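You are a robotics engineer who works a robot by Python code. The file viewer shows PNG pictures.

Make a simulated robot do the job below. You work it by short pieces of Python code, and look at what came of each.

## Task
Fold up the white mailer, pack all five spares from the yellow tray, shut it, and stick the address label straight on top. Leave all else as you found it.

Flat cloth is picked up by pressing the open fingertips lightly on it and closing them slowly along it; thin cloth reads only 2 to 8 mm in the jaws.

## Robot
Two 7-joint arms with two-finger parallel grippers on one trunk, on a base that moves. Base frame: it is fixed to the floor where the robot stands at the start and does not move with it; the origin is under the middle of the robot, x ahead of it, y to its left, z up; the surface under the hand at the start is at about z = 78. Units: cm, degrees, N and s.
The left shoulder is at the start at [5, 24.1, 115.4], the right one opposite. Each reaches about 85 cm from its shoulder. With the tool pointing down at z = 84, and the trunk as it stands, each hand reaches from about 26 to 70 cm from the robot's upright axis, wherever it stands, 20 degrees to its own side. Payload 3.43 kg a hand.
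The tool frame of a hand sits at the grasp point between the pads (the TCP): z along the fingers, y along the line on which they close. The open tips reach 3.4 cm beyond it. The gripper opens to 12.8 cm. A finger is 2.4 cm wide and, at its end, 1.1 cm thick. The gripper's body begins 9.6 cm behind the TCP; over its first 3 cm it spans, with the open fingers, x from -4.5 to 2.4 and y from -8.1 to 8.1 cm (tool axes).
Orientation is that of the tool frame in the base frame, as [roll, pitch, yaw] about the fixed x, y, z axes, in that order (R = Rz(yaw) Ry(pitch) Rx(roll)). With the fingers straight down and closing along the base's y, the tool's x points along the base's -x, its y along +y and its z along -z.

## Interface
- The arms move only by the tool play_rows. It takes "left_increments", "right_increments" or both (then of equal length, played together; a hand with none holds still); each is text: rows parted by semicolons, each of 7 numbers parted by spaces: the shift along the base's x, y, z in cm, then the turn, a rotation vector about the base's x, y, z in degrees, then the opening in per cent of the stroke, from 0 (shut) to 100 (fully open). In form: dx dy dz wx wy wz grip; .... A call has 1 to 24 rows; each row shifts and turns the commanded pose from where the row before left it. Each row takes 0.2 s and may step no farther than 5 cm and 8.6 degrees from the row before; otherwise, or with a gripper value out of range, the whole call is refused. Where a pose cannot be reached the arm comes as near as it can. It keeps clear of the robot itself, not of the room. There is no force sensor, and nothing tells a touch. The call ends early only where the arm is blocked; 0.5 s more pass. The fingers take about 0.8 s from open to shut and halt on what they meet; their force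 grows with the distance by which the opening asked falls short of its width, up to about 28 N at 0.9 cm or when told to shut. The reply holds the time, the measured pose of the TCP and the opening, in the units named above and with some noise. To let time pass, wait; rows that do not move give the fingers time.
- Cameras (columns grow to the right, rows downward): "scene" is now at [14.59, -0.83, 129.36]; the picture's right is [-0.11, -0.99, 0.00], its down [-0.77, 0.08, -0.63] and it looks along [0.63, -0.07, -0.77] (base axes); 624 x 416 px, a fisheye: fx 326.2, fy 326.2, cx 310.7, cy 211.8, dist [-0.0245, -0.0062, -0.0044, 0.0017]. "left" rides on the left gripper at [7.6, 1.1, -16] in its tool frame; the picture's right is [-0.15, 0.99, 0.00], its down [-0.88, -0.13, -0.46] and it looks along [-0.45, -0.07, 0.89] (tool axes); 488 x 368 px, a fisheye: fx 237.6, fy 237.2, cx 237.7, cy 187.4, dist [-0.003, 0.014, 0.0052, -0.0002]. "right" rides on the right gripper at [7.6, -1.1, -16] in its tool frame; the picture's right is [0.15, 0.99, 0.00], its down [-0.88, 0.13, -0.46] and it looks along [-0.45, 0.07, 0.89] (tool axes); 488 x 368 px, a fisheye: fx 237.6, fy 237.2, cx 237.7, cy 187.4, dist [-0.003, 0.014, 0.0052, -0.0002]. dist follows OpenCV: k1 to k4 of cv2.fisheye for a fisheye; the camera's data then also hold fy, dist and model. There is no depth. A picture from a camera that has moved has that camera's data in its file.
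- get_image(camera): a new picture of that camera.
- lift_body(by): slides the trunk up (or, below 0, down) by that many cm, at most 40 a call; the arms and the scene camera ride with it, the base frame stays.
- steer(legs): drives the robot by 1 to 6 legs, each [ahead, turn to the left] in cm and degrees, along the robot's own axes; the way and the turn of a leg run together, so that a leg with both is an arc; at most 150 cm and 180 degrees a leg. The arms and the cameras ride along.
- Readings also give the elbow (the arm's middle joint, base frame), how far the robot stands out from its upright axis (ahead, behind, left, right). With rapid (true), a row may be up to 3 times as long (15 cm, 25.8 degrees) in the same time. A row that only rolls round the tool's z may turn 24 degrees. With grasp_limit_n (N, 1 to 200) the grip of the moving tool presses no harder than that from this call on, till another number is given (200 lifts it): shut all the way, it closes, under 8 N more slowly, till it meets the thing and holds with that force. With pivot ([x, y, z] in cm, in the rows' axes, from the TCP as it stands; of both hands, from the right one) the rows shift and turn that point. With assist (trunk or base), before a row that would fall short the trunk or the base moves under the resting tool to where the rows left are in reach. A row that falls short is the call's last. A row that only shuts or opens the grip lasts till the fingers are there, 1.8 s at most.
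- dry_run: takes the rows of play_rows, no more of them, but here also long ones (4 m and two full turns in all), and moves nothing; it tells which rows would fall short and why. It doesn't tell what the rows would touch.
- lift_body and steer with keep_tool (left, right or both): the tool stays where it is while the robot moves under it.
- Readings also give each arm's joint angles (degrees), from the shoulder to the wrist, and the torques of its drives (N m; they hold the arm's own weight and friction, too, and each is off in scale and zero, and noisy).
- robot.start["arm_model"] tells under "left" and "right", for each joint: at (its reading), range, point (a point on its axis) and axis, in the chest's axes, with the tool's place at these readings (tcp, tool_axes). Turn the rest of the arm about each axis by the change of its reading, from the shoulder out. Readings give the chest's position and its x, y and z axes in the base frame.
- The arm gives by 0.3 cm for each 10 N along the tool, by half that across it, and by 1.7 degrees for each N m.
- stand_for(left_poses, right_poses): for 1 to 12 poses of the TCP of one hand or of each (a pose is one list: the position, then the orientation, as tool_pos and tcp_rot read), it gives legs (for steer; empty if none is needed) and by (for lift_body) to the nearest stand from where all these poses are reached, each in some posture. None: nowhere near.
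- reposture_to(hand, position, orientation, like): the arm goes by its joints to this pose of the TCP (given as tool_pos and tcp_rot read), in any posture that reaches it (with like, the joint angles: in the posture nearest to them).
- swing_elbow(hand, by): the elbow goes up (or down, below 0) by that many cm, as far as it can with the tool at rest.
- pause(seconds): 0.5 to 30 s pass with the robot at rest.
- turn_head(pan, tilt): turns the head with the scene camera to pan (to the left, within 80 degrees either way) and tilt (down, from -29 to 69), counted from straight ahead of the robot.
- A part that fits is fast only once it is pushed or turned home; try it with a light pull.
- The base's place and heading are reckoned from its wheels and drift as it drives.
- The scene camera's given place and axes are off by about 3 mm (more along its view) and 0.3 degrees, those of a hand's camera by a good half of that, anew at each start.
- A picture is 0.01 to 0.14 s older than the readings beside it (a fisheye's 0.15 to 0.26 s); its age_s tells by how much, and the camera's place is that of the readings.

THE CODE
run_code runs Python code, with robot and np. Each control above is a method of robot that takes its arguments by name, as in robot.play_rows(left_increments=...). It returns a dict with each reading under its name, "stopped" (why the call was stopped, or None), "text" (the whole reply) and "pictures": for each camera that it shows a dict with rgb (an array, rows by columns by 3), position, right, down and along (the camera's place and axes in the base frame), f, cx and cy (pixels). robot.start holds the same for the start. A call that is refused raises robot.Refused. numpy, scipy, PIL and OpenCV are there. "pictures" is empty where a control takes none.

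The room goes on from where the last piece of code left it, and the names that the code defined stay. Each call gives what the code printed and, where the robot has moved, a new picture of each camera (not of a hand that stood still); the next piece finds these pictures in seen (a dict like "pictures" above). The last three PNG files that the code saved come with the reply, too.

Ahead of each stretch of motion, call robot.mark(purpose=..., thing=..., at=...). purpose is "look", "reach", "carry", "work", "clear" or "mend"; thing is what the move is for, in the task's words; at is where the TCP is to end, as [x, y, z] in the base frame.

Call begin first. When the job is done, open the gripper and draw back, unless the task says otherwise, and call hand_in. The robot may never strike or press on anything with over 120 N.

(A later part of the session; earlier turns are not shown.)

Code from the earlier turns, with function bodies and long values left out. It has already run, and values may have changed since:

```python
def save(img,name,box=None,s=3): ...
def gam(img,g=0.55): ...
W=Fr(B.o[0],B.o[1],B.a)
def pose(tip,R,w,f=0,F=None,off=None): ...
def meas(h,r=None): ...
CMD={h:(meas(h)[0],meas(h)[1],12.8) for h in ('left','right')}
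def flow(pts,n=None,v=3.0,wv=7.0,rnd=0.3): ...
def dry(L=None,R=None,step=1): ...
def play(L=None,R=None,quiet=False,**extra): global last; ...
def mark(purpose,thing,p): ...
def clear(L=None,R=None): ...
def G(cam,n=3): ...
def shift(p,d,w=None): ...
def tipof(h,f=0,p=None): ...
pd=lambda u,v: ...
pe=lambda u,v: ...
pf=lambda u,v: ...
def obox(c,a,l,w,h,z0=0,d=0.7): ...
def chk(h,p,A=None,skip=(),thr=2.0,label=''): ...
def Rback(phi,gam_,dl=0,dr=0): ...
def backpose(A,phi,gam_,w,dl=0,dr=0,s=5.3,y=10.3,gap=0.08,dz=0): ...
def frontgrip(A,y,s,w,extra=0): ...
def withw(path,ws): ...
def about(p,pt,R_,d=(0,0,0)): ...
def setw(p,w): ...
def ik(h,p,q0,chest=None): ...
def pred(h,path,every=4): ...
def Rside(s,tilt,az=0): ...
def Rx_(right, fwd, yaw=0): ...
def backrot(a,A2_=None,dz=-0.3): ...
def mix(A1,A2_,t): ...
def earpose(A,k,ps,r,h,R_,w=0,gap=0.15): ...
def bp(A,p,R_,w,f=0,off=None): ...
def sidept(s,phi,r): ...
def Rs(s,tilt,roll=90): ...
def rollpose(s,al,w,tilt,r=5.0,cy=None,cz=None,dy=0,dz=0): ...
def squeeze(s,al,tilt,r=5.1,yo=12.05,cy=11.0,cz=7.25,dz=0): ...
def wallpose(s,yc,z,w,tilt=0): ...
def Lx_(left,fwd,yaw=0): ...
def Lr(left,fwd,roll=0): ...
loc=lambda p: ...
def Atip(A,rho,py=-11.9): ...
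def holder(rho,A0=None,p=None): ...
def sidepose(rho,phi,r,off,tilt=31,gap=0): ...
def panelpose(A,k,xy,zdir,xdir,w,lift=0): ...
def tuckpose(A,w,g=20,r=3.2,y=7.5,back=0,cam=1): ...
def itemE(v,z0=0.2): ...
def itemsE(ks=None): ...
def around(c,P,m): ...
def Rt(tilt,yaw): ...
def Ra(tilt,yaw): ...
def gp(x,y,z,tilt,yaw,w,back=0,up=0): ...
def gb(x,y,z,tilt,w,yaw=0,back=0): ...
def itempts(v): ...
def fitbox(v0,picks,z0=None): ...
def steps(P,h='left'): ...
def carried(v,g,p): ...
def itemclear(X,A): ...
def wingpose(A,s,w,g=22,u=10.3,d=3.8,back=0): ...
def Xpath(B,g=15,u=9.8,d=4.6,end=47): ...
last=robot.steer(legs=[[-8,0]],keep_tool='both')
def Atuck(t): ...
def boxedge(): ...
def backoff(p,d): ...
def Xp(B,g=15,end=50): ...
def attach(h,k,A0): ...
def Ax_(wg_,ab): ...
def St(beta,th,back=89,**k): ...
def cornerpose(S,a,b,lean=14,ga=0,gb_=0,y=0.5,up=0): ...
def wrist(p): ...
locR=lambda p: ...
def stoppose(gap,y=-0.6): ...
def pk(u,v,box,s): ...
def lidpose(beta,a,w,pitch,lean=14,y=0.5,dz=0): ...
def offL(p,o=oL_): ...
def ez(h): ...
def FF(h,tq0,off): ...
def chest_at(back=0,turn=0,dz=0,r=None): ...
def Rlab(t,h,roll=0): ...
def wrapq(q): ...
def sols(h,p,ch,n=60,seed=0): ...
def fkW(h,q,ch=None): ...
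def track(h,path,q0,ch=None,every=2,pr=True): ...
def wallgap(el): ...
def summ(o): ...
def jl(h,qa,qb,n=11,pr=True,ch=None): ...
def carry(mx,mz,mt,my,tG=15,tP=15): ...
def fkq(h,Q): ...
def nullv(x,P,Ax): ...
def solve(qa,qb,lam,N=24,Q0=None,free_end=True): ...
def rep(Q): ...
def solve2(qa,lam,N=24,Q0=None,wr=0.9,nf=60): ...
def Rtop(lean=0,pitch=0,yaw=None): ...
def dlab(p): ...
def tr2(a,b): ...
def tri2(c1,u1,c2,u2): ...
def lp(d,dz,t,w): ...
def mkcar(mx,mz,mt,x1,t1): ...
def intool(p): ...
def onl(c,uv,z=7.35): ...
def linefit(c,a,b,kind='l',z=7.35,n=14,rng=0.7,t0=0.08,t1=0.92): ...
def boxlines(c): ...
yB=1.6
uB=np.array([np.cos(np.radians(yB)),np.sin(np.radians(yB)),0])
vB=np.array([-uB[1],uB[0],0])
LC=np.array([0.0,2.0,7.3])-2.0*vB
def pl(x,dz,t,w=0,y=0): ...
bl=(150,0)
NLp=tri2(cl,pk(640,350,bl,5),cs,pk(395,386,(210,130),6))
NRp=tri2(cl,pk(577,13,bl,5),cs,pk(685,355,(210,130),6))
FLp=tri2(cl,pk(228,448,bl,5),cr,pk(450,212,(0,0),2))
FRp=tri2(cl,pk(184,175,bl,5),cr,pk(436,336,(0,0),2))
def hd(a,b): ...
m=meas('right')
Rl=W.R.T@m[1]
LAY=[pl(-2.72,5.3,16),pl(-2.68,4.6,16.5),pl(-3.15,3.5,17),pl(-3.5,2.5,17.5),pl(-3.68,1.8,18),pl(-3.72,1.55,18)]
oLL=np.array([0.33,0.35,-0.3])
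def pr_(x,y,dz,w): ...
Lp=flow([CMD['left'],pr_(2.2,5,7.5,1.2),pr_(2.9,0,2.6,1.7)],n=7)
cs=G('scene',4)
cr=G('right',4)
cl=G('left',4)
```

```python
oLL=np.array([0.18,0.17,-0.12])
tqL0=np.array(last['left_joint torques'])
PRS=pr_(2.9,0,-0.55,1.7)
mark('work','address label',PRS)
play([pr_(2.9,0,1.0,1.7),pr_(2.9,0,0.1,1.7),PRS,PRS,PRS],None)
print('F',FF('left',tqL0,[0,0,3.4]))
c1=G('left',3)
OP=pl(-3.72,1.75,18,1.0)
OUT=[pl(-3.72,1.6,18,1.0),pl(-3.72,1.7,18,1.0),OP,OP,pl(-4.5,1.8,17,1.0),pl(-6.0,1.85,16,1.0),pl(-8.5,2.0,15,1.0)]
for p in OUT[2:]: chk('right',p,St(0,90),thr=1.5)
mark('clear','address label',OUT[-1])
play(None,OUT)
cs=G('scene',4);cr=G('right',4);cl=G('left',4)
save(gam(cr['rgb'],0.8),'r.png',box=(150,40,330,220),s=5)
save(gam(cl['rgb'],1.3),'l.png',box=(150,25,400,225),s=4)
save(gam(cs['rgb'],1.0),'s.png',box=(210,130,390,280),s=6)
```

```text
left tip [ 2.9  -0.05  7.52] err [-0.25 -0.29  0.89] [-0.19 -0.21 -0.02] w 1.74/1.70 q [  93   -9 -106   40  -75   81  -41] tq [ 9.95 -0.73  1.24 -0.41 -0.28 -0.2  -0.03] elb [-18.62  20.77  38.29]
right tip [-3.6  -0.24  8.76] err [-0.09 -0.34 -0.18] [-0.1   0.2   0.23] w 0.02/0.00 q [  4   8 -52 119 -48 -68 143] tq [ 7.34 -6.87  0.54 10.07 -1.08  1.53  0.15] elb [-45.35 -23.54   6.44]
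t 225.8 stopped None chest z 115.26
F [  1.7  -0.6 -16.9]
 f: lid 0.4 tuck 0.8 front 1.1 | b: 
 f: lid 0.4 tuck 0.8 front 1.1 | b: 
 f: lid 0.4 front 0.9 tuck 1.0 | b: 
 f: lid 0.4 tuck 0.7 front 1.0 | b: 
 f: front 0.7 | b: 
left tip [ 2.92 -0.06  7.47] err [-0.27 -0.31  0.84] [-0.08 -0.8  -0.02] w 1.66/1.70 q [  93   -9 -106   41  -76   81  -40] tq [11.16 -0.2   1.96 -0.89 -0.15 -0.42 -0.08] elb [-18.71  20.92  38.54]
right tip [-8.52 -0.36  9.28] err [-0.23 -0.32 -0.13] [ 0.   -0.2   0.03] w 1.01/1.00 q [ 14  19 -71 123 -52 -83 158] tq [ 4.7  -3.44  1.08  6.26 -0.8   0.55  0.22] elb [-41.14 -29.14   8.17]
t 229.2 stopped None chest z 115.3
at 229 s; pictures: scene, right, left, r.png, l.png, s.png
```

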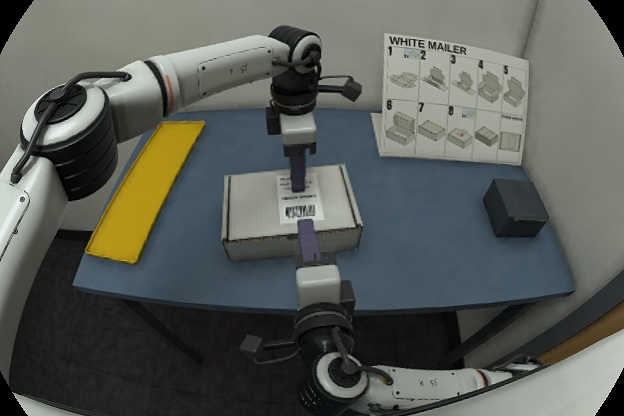

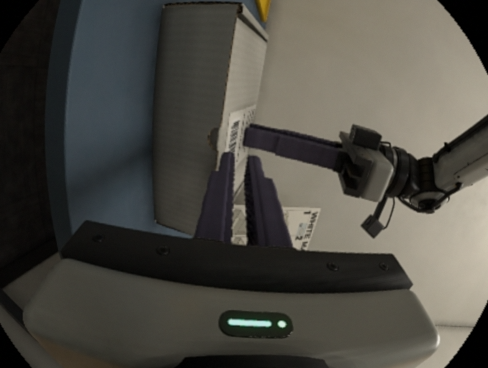

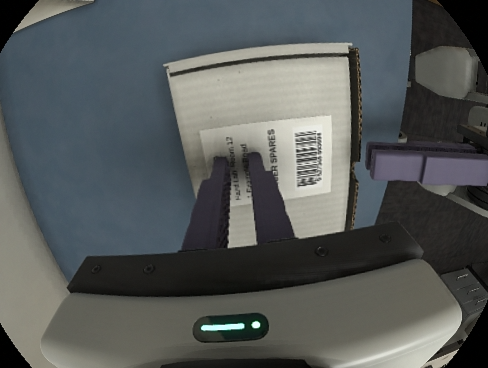

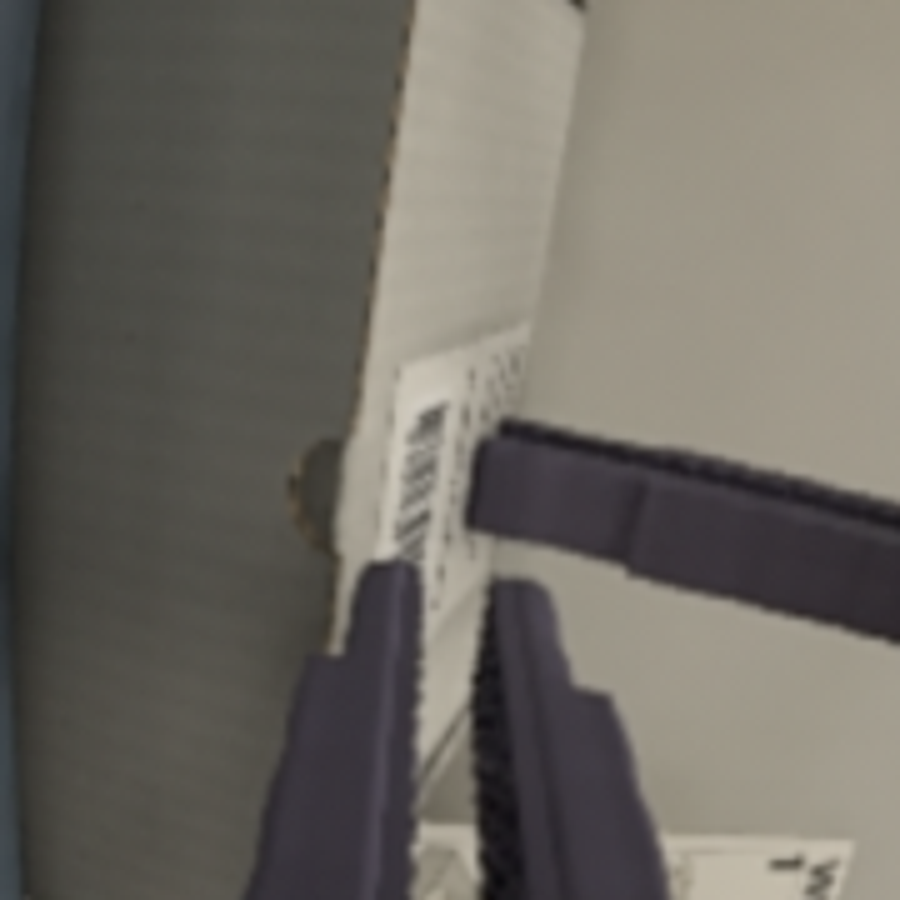

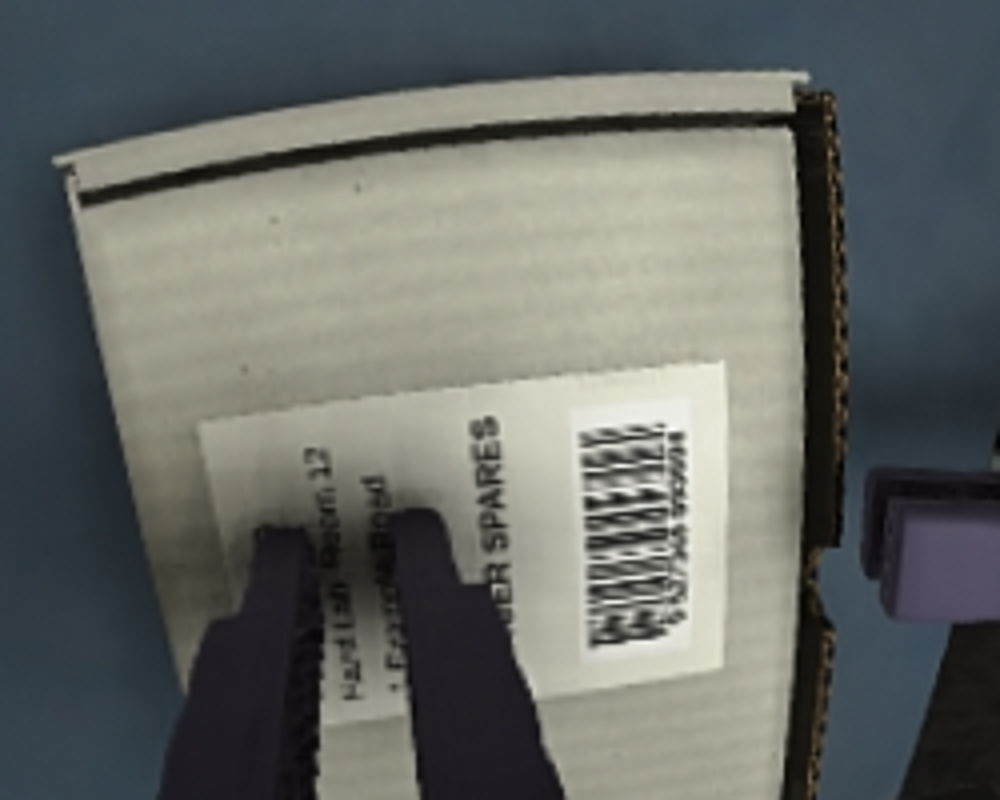

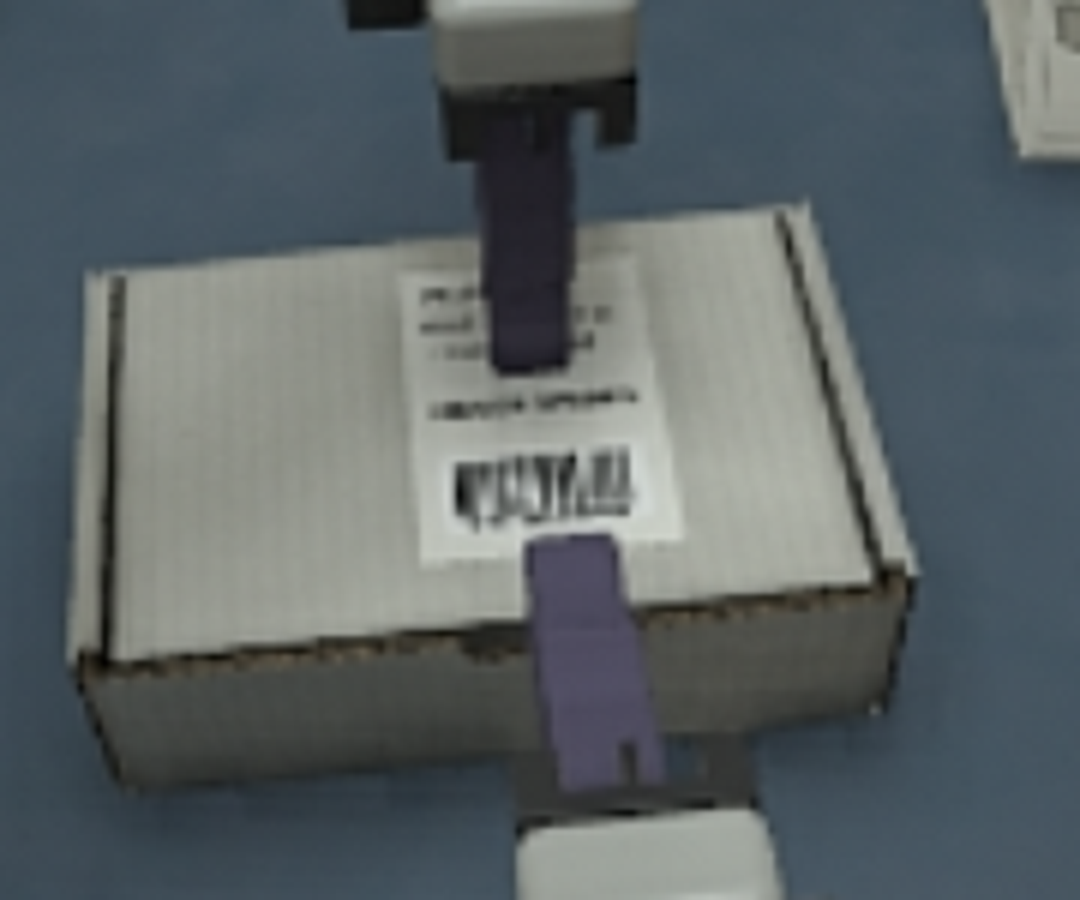

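```python
def prs(x,y,z,w,pitch=1.0): return pose(LC+uB*x+vB*y+[0,0,z-7.3]+np.array([0.22,0.25,0]),Rtop(0,pitch,yB),w)
n=9;ws=np.linspace(1.7,8.9,n+1)[1:]
STK=[prs(2.9-(w-1.7)/2*0.84,0,6.72-0.06*(w-1.7)/7.2,w,pitch=(w-1.7)/7.2) for w in ws]
STK+=[STK[-1]]*2
clear(STK,None);steps(STK)
print([np.round([tipof('left',f,STK[-1])[0] for f in (1,-1)],2)])
mark('work','address label',STK[-1])
play(STK,None)
print('F',FF('left',tqL0,[0,0,3.4]),[np.round(tipof('left',f),2) for f in (1,-1)])
cs=G('scene',4);cr=G('right',4);cl=G('left',4)
save(gam(cr['rgb'],0.8),'r.png',box=(150,40,330,220),s=5)
save(gam(cl['rgb'],1.3),'l.png',box=(130,25,380,225),s=4)
save(gam(cs['rgb'],1.0),'s.png',box=(210,130,390,280),s=6)
```

```text
hand-hand [7.8 7.1 6.4 5.6 4.9 4.1 3.4 2.6 1.9 1.9 1.9] body over table L 18.6 R 6.1
11 rows; max step 0.3 cm 0.1 deg
[array([-4.3,  4.6])]
left tip [ 0.13 -0.    7.21] err [-0.08 -0.22  0.55] [-0.47 -0.91 -0.01] w 8.90/8.90 q [  95   -3 -107   57  -77   78  -31] tq [11.67 -1.06  3.06  0.49  0.57  0.61 -0.01] elb [-17.98  24.06  39.45]
right tip [-8.29 -0.4   9.19] err [ 0.   -0.36 -0.22] [ 0.   -0.2   0.03] w 1.01/1.00 q [ 14  19 -71 123 -52 -83 158] tq [ 5.42 -3.62  1.28  6.22 -0.77  0.5   0.25] elb [-41.14 -29.14   8.17]
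t 231.5 stopped None chest z 115.29
F [ -2.5  -0.2 -10.7] [array([-4.32, -0.13,  7.06]), array([4.58, 0.12, 7.36])]
at 232 s; pictures: scene, left, r.png, l.png, s.png
```

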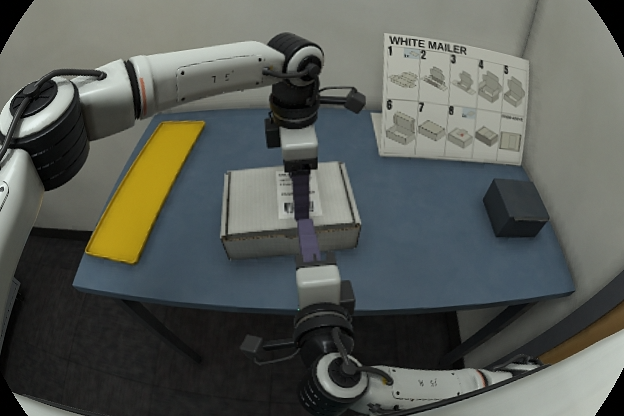

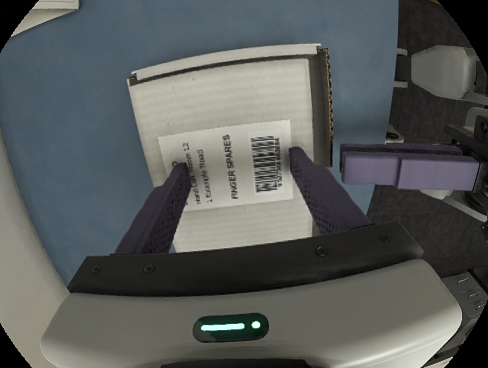

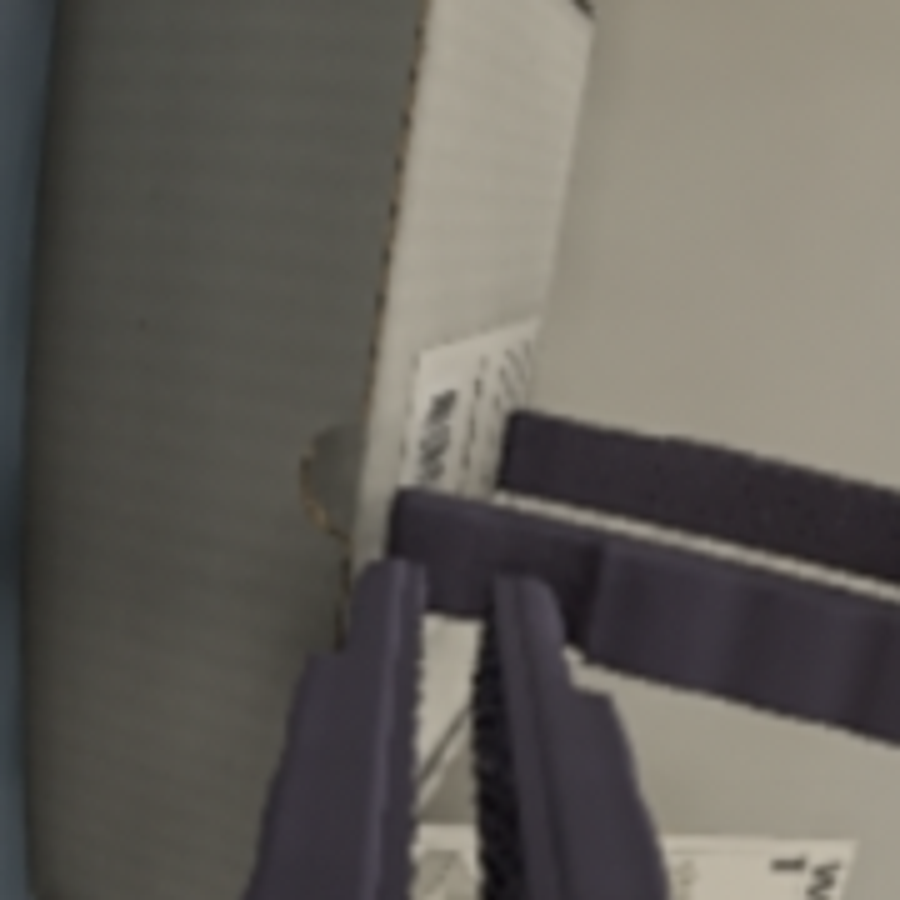

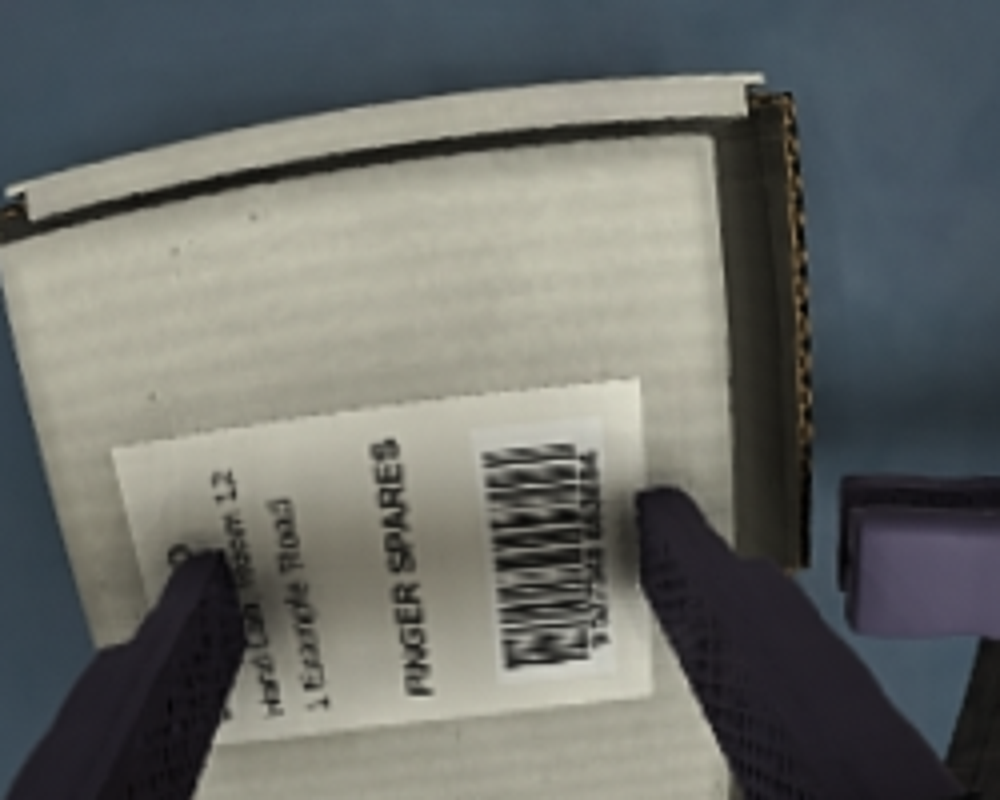

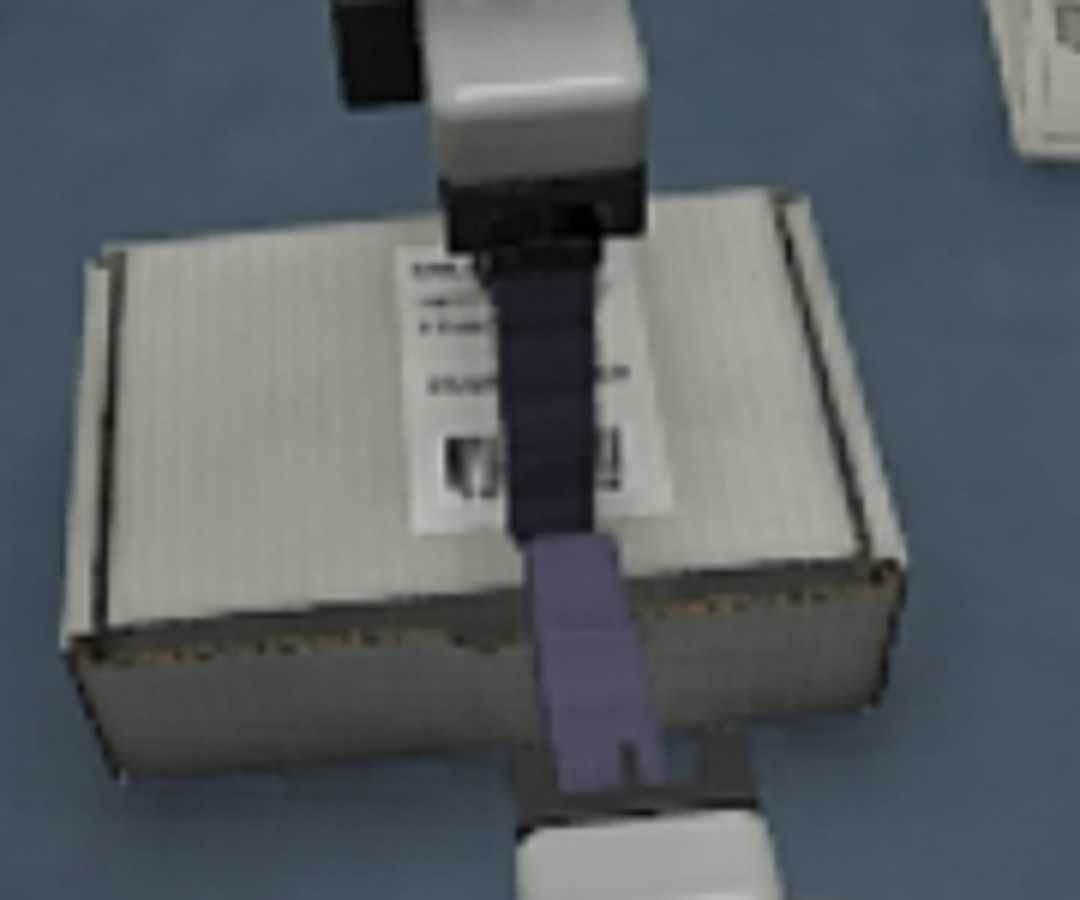

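```python
def boxstate(cs,cl):
    r={}
    for nm,c in (('scene',cs),('left',cl)):
        print(nm)
        print('  lid back edge',linefit(c,(8.4,-8),(8.2,-1.5),'e',7.35,rng=1.0))
        print('  lid front edge',linefit(c,(-6.7,-8),(-6.9,-2.5),'e',7.1,rng=0.8))
        print('  right gap',linefit(c,(-6,-9.1),(7.6,-8.65),'l',7.3))
boxstate(cs,cl)
bl=(130,25);bs=(210,130)
for nm,uv,z in (('spine front end',(762,78),7.5),('spine back end',(8,190),7.5),('front wall top R',(788,95),7.3),('front wall top mid',(806,400),7.3),('lid FR',(712,137),7.1),('lid BR',(2,245),7.3),
   ('label NR',(638,379),7.1),('label NL',(652,692),7.1),('label FR',(112,449),7.35)):
    print(nm,np.round(onl(cl,pk(*uv,bl,4),z),2))
for nm,uv,z in (('front bottom L',(122,778),0.0),('front bottom R',(882,705),0.0),('front top L',(78,660),7.3),('front top R',(893,585),7.3),('spine front L',(63,640),7.5),('spine front R',(905,560),7.5),('spine back L',(88,262),7.5),('spine back R',(806,196),7.5),('lid BL',(108,247),7.35),('lid BR',(778,187),7.35)):
    print(nm,np.round(onl(cs,pk(*uv,bs,6),z),2))
```

```text
scene
  lid back edge (array([ 8.57, -4.74]), np.float64(93.64), 10, 0.067)
  lid front edge (array([-6.58, -5.24]), np.float64(91.67), 14, 0.067)
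  right gap (array([ 0.8, -8.9]), np.float64(0.63), 13, 0.02)
left
  lid back edge (array([ 8.76, -4.74]), np.float64(90.76), 14, 0.008)
  lid front edge (array([-6.21, -5.23]), np.float64(90.52), 14, 0.015)
  right gap (array([ 0.79, -8.71]), np.float64(0.74), 14, 0.009)
spine front end [-7.2  -9.75  7.5 ]
spine back end [ 8.15 -9.56  7.5 ]
front wall top R [-7.79 -9.42  7.3 ]
front wall top mid [-7.88 -2.98  7.3 ]
lid FR [-6.17 -8.57  7.1 ]
lid BR [ 8.63 -8.44  7.3 ]
label NR [-4.26 -3.61  7.1 ]
label NL [-4.32  3.84  7.1 ]
label FR [ 7.03 -3.53  7.35]
front bottom L [-7.59 13.58  0.  ]
front bottom R [ -7.26 -10.2    0.  ]
front top L [-8.15 13.34  7.3 ]
front top R [-7.89 -9.51  7.3 ]
spine front L [-7.58 13.76  7.5 ]
spine front R [-7.2  -9.97  7.5 ]
spine back L [ 7.56 14.04  7.5 ]
spine back R [ 8.04 -9.8   7.5 ]
lid BL [ 8.36 13.45  7.35]
lid BR [ 8.72 -8.98  7.35]
at 232 s; pictures: none, as the robot has not moved
```

```python
P0=CMD['left']
DR=[shift(P0,-uB*d+[0,0,-0.1]) for d in (0.3,0.65,0.95)]
mark('mend','lid of the mailer',DR[-1])
play(DR,None)
print('F',FF('left',tqL0,[0,0,3.4]),[np.round(tipof('left',f),2) for f in (1,-1)])
cs=G('scene',4);cl=G('left',4)
boxstate(cs,cl)
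save(gam(cl['rgb'],1.3),'l.png',box=(120,25,370,225),s=4)
save(gam(cs['rgb'],1.0),'s.png',box=(210,130,390,280),s=6)
```

```text
left tip [-0.75 -0.05  7.15] err [-0.02 -0.26  0.59] [-0.27 -1.11  0.08] w 8.89/8.90 q [  96   -2 -107   60  -78   77  -28] tq [10.24 -1.41  3.23  1.24  1.05  0.49  0.1 ] elb [-18.17  24.3   39.97]
right tip [-8.29 -0.38  9.19] err [-0.01 -0.35 -0.22] [ 0.   -0.2   0.03] w 1.01/1.00 q [ 14  19 -71 123 -52 -83 158] tq [ 5.12 -3.61  1.43  6.6  -0.77  0.54  0.2 ] elb [-41.14 -29.14   8.17]
t 232.4 stopped None chest z 115.3
F [ -3.7  -1.3 -12.6] [array([-5.19, -0.18,  6.99]), array([3.69, 0.08, 7.32])]
scene
  lid back edge (array([ 8.58, -4.74]), np.float64(81.48), 14, 0.216)
  lid front edge (array([-6.85, -5.25]), np.float64(88.21), 13, 0.029)
  right gap (array([ 0.8 , -8.91]), np.float64(0.58), 13, 0.017)
left
  lid back edge (array([ 8.12, -4.76]), np.float64(90.56), 14, 0.007)
  lid front edge (array([-6.84, -5.25]), np.float64(90.81), 14, 0.008)
  right gap (array([ 0.8 , -8.75]), np.float64(0.64), 14, 0.008)
at 232 s; pictures: scene, left, l.png, s.png
```

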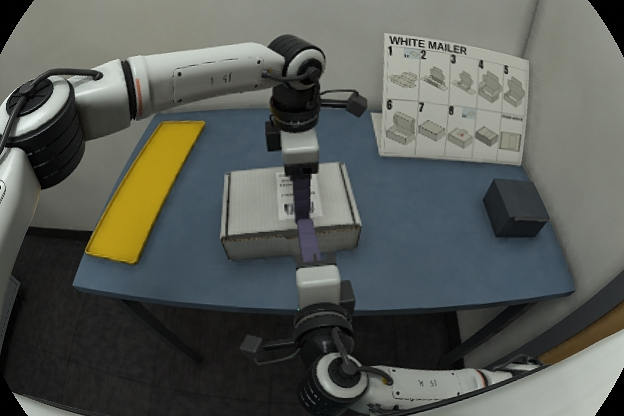

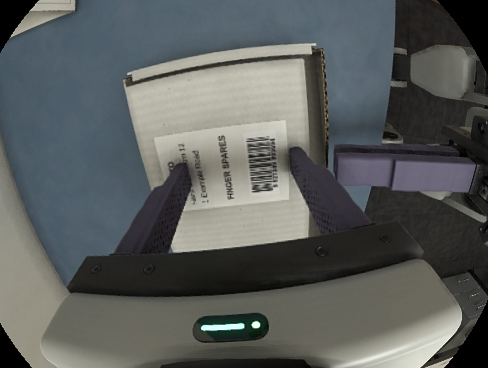

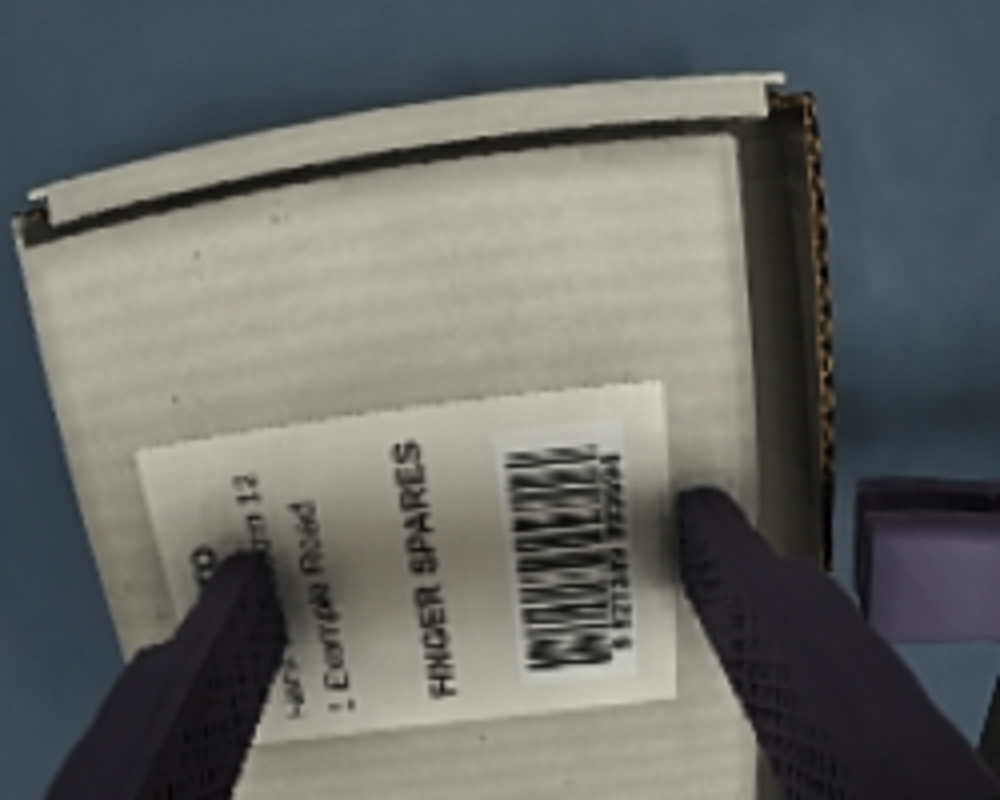

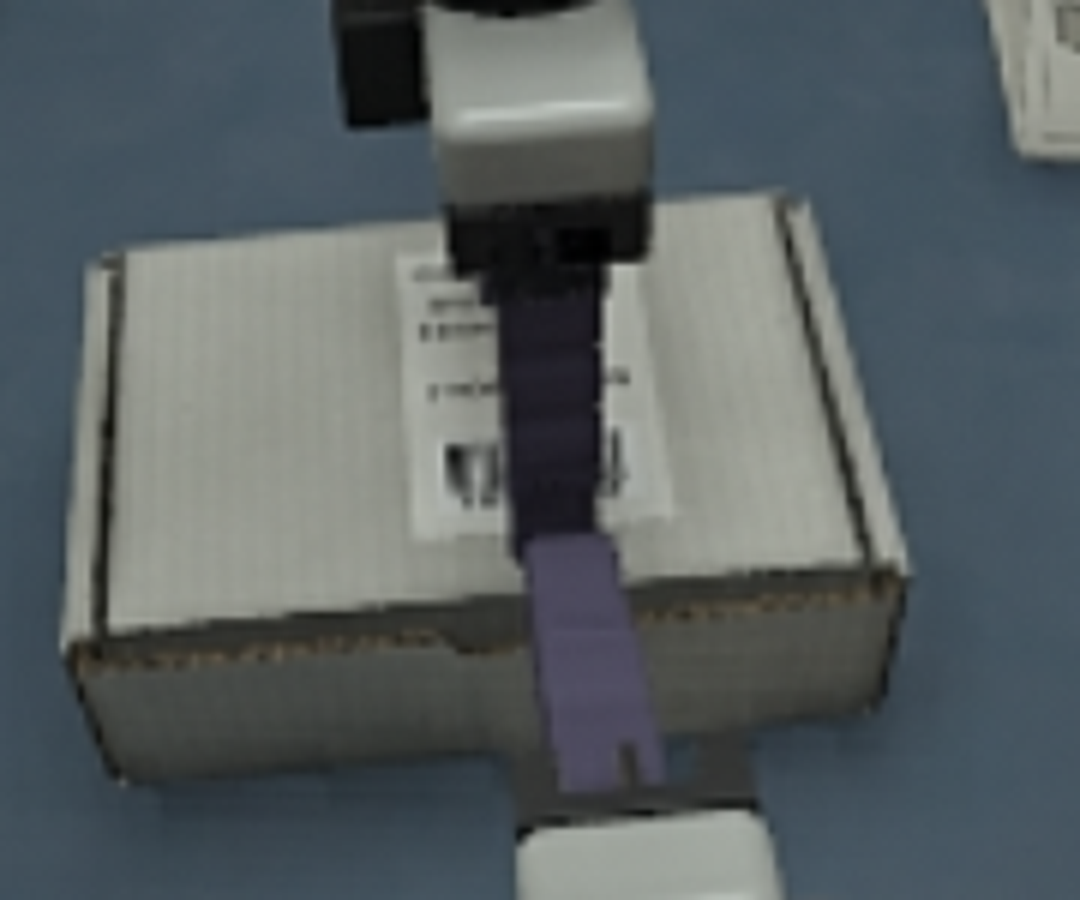

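```python
lab=[onl(cs,pk(*uv,bs,6),z) for uv,z in (((415,540),7.15),((675,517),7.15),((395,255),7.4))];print(np.round(lab,2))
yB=0.7;uB=np.array([np.cos(np.radians(yB)),np.sin(np.radians(yB)),0]);vB=np.array([-uB[1],uB[0],0])
LC=np.r_[((lab[1]+lab[2])/2)[:2]+[0.05,0.05],7.3];print(LC)
def zl(x): return 7.32+0.03*(x+LC[0])
def qp(x,y,dz,w=1.7): return prs(x,y,zl(x)+dz,w,1.3)
P0=CMD['left']
QP=[shift(P0,[0,0,0.9]),setw(shift(P0,[0,0.3,1.6]),7.0),qp(-1.8,1.2,1.2,3.5),qp(-2.4,2.1,1.1),qp(-2.5,2.3,1.0),qp(-2.5,2.3,0.7)]
pts=[(-2.5,2.3),(-3.3,-2.3),(3.3,-2.3),(2.5,2.3)]
for i,(x,y) in enumerate(pts):
    QP+=[qp(x,y,-0.15),qp(x,y,-0.8),qp(x,y,-0.8),qp(x,y,-0.8),qp(x,y,0.3)]
    if i<3:
        x2,y2=pts[i+1];QP+=[qp(x+(x2-x)*t,y+(y2-y)*t,h) for t,h in ((0.15,1.0),(0.55,1.2),(0.95,0.9),(1,0.6))]
steps(QP);clear(QP,None)
pred('left',QP,every=9)
mark('work','address label',QP[-2])
cuts=[0,10,19,28,37]
for a,b in zip(cuts[:-1],cuts[1:]):
    play(QP[a:b],None,quiet=True);print('tip',np.round(tipof('left'),2),'ez %.2f'%ez('left'),'w',last['left_width'],'F',FF('left',tqL0,[0,0,3.4]),last['stopped'])
cs=G('scene',4);cl=G('left',4);cr=G('right',4)
save(gam(cl['rgb'],1.3),'l.png',box=(130,25,380,225),s=4)
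save(gam(cs['rgb'],1.0),'s.png',box=(210,130,390,280),s=6)
```

```text
[[-4.77  3.74  7.15]
 [-4.71 -3.74  7.15]
 [ 6.71  3.88  7.4 ]]
[1.05 0.12 7.3 ]
38 rows; max step 2.7 cm 0.9 deg
hand-hand [1.  1.9 4.  4.2 4.1 4.1 4.1 4.1 4.1 4.1 4.1 4.  3.7 3.4 3.3 3.3 3.3 3.3 3.3 3.3 4.3 7.  9.6 9.9 9.9 9.9 9.9 9.9 9.9 9.8 9.5 9.2 9.1 9.1 9.1 9.1 9.1 9.1] body over table L 18.4 R 6.1
left 0 [  96   -2 -107   60  -77   78  -29] elbow [-18.1  24.5  39.9] 0.00
left 9 [  96    3 -108   66  -78   76  -28] elbow [-18.   27.2  39.9] 0.00
left 18 [  95   -5 -107   59  -78   77  -27] elbow [-18.2  23.   39.4] 0.00
left 27 [  90  -18 -106   23  -76   83  -49] elbow [-20.   16.   36.5] 0.00
left 36 [  93   -4 -107   46  -77   79  -41] elbow [-18.1  23.5  38.3] 0.00
left 37 [  94   -4 -106   46  -76   80  -41] elbow [-18.1  23.6  38.9] 0.00
tip [-1.37  2.46  7.22] ez 0.74 w 1.69 F [  1.3  -2.1 -14.2] None
tip [-2.07 -2.25  7.24] ez 0.79 w 1.7 F [  1.   -1.6 -14.6] None
tip [ 4.39 -2.28  7.37] ez 0.72 w 1.7 F [  1.2   0.3 -14.8] None
tip [3.59 2.41 7.36] ez 0.73 w 1.69 F [  1.5  -0.9 -13. ] None
at 240 s; pictures: scene, left, l.png, s.png
```

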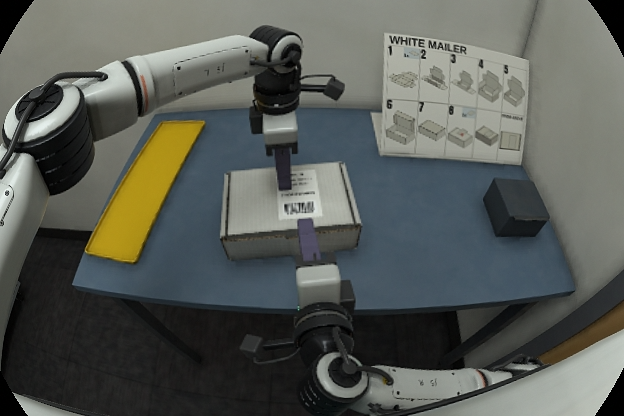

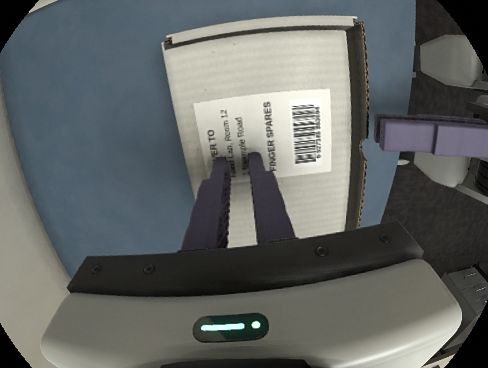

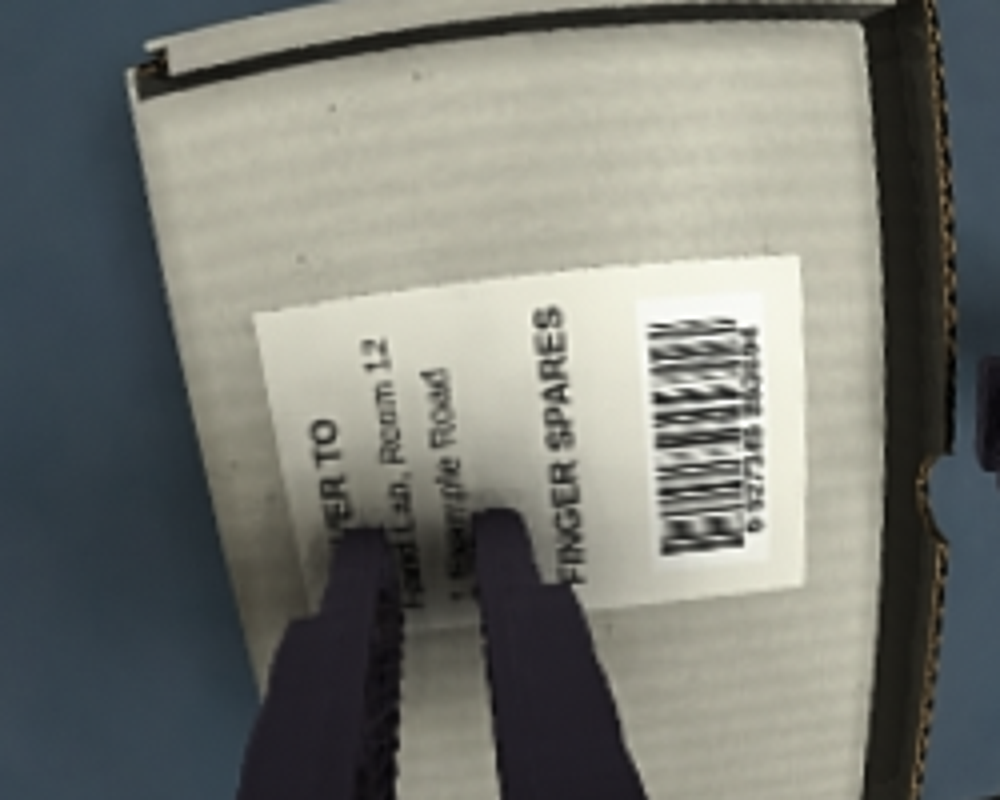

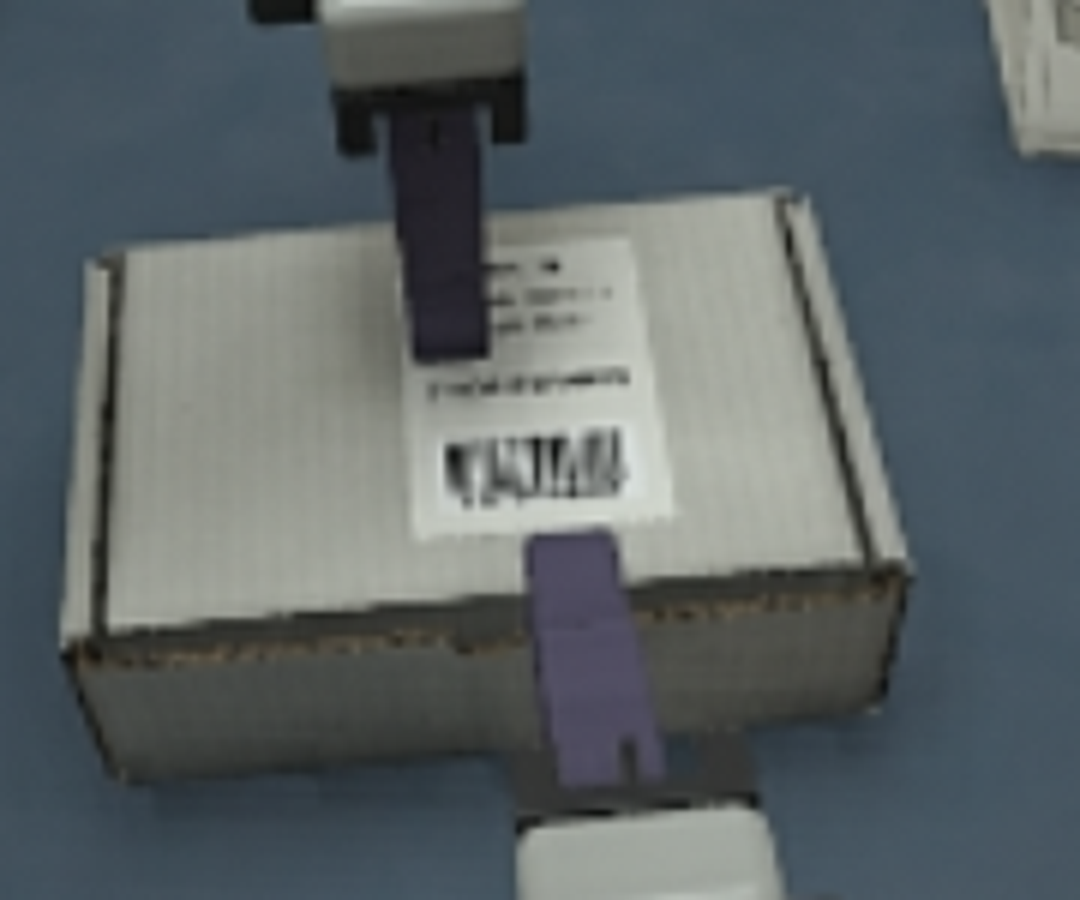

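```python
boxstate(cs,cl)
for nm,uv,z in (('front bottom L',(122,780),0.0),('front bottom R',(882,708),0.0),('front top L',(78,662),7.3),('front top R',(893,590),7.3),('spine front L',(63,640),7.5),('spine front R',(908,562),7.5),('spine back L',(88,263),7.5),('spine back R',(808,198),7.5),('lid BL',(108,252),7.35),('lid BR',(780,189),7.35)):
    print(nm,np.round(onl(cs,pk(*uv,bs,6),z),2))
print('front wall mid',linefit(cl,(-7.9,-8),(-8.0,-1),'e',7.3,rng=0.45))
def lpush(x,z=7.3,y=0.3): return pose(np.array([x,y,z])+[0.2,0.2,-0.15],Rtop(12,15,yB),0,off=[0,1.1,2.0])
def rpush(x,z=6.6,y=-0.4): return pose(np.array([x,y,z])+[0.15,0.3,0.15],Rlab(15,yB),0,off=[0,1.1,3.4])
P0=CMD['left']
Lq=flow([P0,setw(shift(P0,[0.2,0,2.2]),1.2),lpush(7.0,11.0,1.0),lpush(9.4,10.0),lpush(9.3,7.3)],n=9)
Rq=flow([CMD['right'],setw(shift(CMD['right'],[-1.0,0,-0.3]),0.3),rpush(-9.0,7.2),rpush(-8.7)],n=6)
Sq=dict(St(0,82,back=85.5),dx=0.25,yaw=0.7,front=85)
for p in Lq: chk('left',p,Sq,thr=1.5)
for p in Rq: chk('right',p,Sq,thr=3)
steps(Lq);steps(Rq,'right');pred('left',Lq,4)
o=track('right',Rq+[rpush(-7.3)],last['right_joint angles'])
dry(Lq+[lpush(7.6)],Rq+[Rq[-1]]*3+[rpush(-7.3)])
```

```text
scene
  lid back edge (array([ 8.17, -4.75]), np.float64(89.14), 14, 0.056)
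  lid front edge (array([-6.99, -5.26]), np.float64(88.21), 13, 0.029)
  right gap (array([ 0.8, -8.9]), np.float64(0.51), 14, 0.021)
left
  lid back edge (array([ 8.32, -4.75]), np.float64(90.46), 14, 0.006)
  lid front edge (array([-6.59, -5.24]), np.float64(90.5), 14, 0.007)
  right gap (array([ 0.79, -8.64]), np.float64(0.28), 14, 0.009)
front bottom L [-7.79 13.55  0.  ]
front bottom R [ -7.5  -10.13   0.  ]
front top L [-8.37 13.3   7.3 ]
front top R [-8.21 -9.43  7.3 ]
spine front L [-7.73 13.72  7.5 ]
spine front R [ -7.43 -10.     7.5 ]
spine back L [ 7.32 14.    7.5 ]
spine back R [ 7.74 -9.81  7.5 ]
lid BL [ 7.92 13.4   7.35]
lid BR [ 8.42 -8.99  7.35]
front wall mid (array([-8.23, -4.5 ]), np.float64(88.83), 10, 0.04)
 f: lid 0.4 | b: 
 f:  | b: 
 f:  | b: 
 f:  | b: 
 f:  | b: 
 f:  | b: 
 f:  | b: 
 f: back 1.2 lid 1.2 | b: 
 f: lid 1.0 back 1.0 | b: 
 f: front 1.3 lid 2.8 tuck 2.8 | b: 
 f: front 1.6 | b: 
 f: front 1.4 lid 2.9 tuck 2.9 | b: 
 f: front 1.1 lid 2.6 tuck 2.6 | b: 
 f: front 0.8 tuck 2.3 lid 2.3 | b: table 2.8
 f: front 0.6 tuck 2.1 lid 2.2 blue 2.7 | b: table 2.4
9 rows; max step 1.8 cm 4.5 deg
6 rows; max step 0.9 cm 0.0 deg
left 0 [  94   -4 -107   45  -76   80  -41] elbow [-18.2  23.4  38.9] 0.00
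left 4 [  96    4 -105   58  -81   65  -38] elbow [-18.  28.  40.] 0.00
left 8 [  90    0 -105   47  -82   60  -44] elbow [-17.9  25.6  36.9] 0.00
0 [ 13  18 -72 124 -52 -84 158] elb [-41.3 -28.5   8.1] m 14 e 0.000 tip [-8.8 -0.   9.3]
2 [ 12  19 -73 122 -54 -83 161] elb [-41.9 -28.9   8.1] m 11 e 0.001 tip [-9.2 -0.1  7.8]
4 [ 12  20 -73 119 -55 -81 164] elb [-42.2 -29.2   8.1] m 8 e 0.001 tip [-9.  -0.1  6.1]
6 [ 13  19 -72 117 -53 -79 164] elb [-41.4 -29.1   8.2] m 8 e 0.000 tip [-7.4 -0.1  5.7]
every row is in reach
at 240 s; pictures: scene
```

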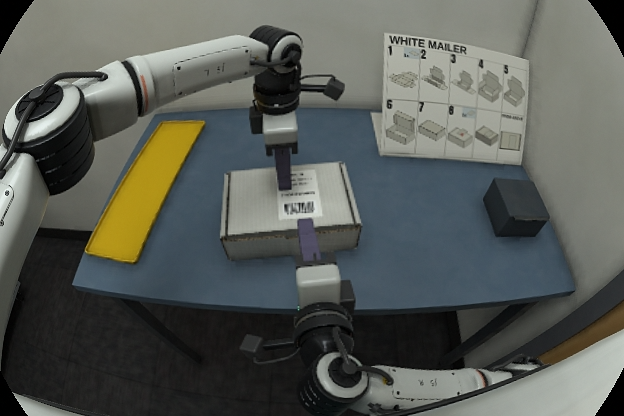

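```python
Rq=flow([CMD['right'],setw(shift(CMD['right'],[-1.2,0,-0.3]),0.3),rpush(-9.3,7.3),rpush(-8.9,6.7)],n=7)
Lq=flow([P0,setw(shift(P0,[0.2,0,2.2]),1.2),lpush(7.0,11.0,1.0),lpush(9.2,10.0),lpush(9.0,7.3)],n=9)
mark('mend','front and back walls of the mailer',lpush(7.5))
play(Lq,Rq)
tqLa=np.array(last['left_joint torques']);tqRa=np.array(last['right_joint torques'])
def cpt():
    a=meas('left');b=meas('right');return np.round(W.l(a[0]+a[1]@[0,1.1,2.0]),2),np.round(W.l(b[0]+b[1]@[0,1.1,3.4]),2)
print(cpt())
play([lpush(x) for x in (8.5,8.0,7.6,7.4)],[rpush(x,6.7) for x in (-8.4,-7.9,-7.5,-7.3)])
print(cpt(),'FL',W.R.T@np.array(last['chest axes']).T@FF('left',tqLa,[0,1.1,2]),'FR',W.R.T@np.array(last['chest axes']).T@FF('right',tqRa,[0,1.1,3.4]))
cs=G('scene',4);cl=G('left',4);cr=G('right',4)
save(gam(cl['rgb'],1.0),'l.png',s=2)
save(gam(cs['rgb'],1.0),'s.png',box=(210,130,390,280),s=6)
```

```text
left tip [10.45  0.06  6.39] err [-0.18 -0.14  0.27] [-0.42 -0.16 -0.03] w 0.00/0.00 q [  91    1 -105   50  -83   60  -42] tq [18.87 -0.12  4.98 -0.61 -0.04 -0.17 -0.06] elb [-17.83  26.22  37.2 ]
right tip [-9.06 -0.33  5.81] err [-0.02 -0.23  0.03] [ 0.3   0.1  -0.02] w 0.00/0.00 q [ 14  20 -75 119 -54 -82 166] tq [ 4.38 -3.66  1.6   6.71 -0.79  0.25  0.12] elb [-41.15 -29.87   8.4 ]
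t 243.6 stopped None chest z 115.34
(array([9.02, 0.34, 7.42]), array([-8.77, -0.33,  6.88]))
left tip [9.17 0.04 6.45] err [ 0.1  -0.16  0.33] [-0.45 -0.75  0.19] w 0.00/0.00 q [  92    4 -106   57  -85   58  -37] tq [16.21 -2.18  5.01  1.24  0.89  0.79 -0.1 ] elb [-17.86  27.75  37.86]
right tip [-7.78 -0.26  5.75] err [-0.34 -0.17 -0.03] [0.2  0.1  0.18] w 0.00/0.00 q [  9  18 -68 118 -55 -76 162] tq [ 6.48 -3.98  2.59  5.08 -0.72  0.64  0.1 ] elb [-43.52 -28.7    7.83]
t 244.6 stopped None chest z 115.3
(array([7.73, 0.32, 7.47]), array([-7.49, -0.26,  6.82])) FL [-5.6   0.09 -1.4 ] FR [ 8.9   1.72 -2.  ]
at 245 s; pictures: scene, right, left, l.png, s.png
```

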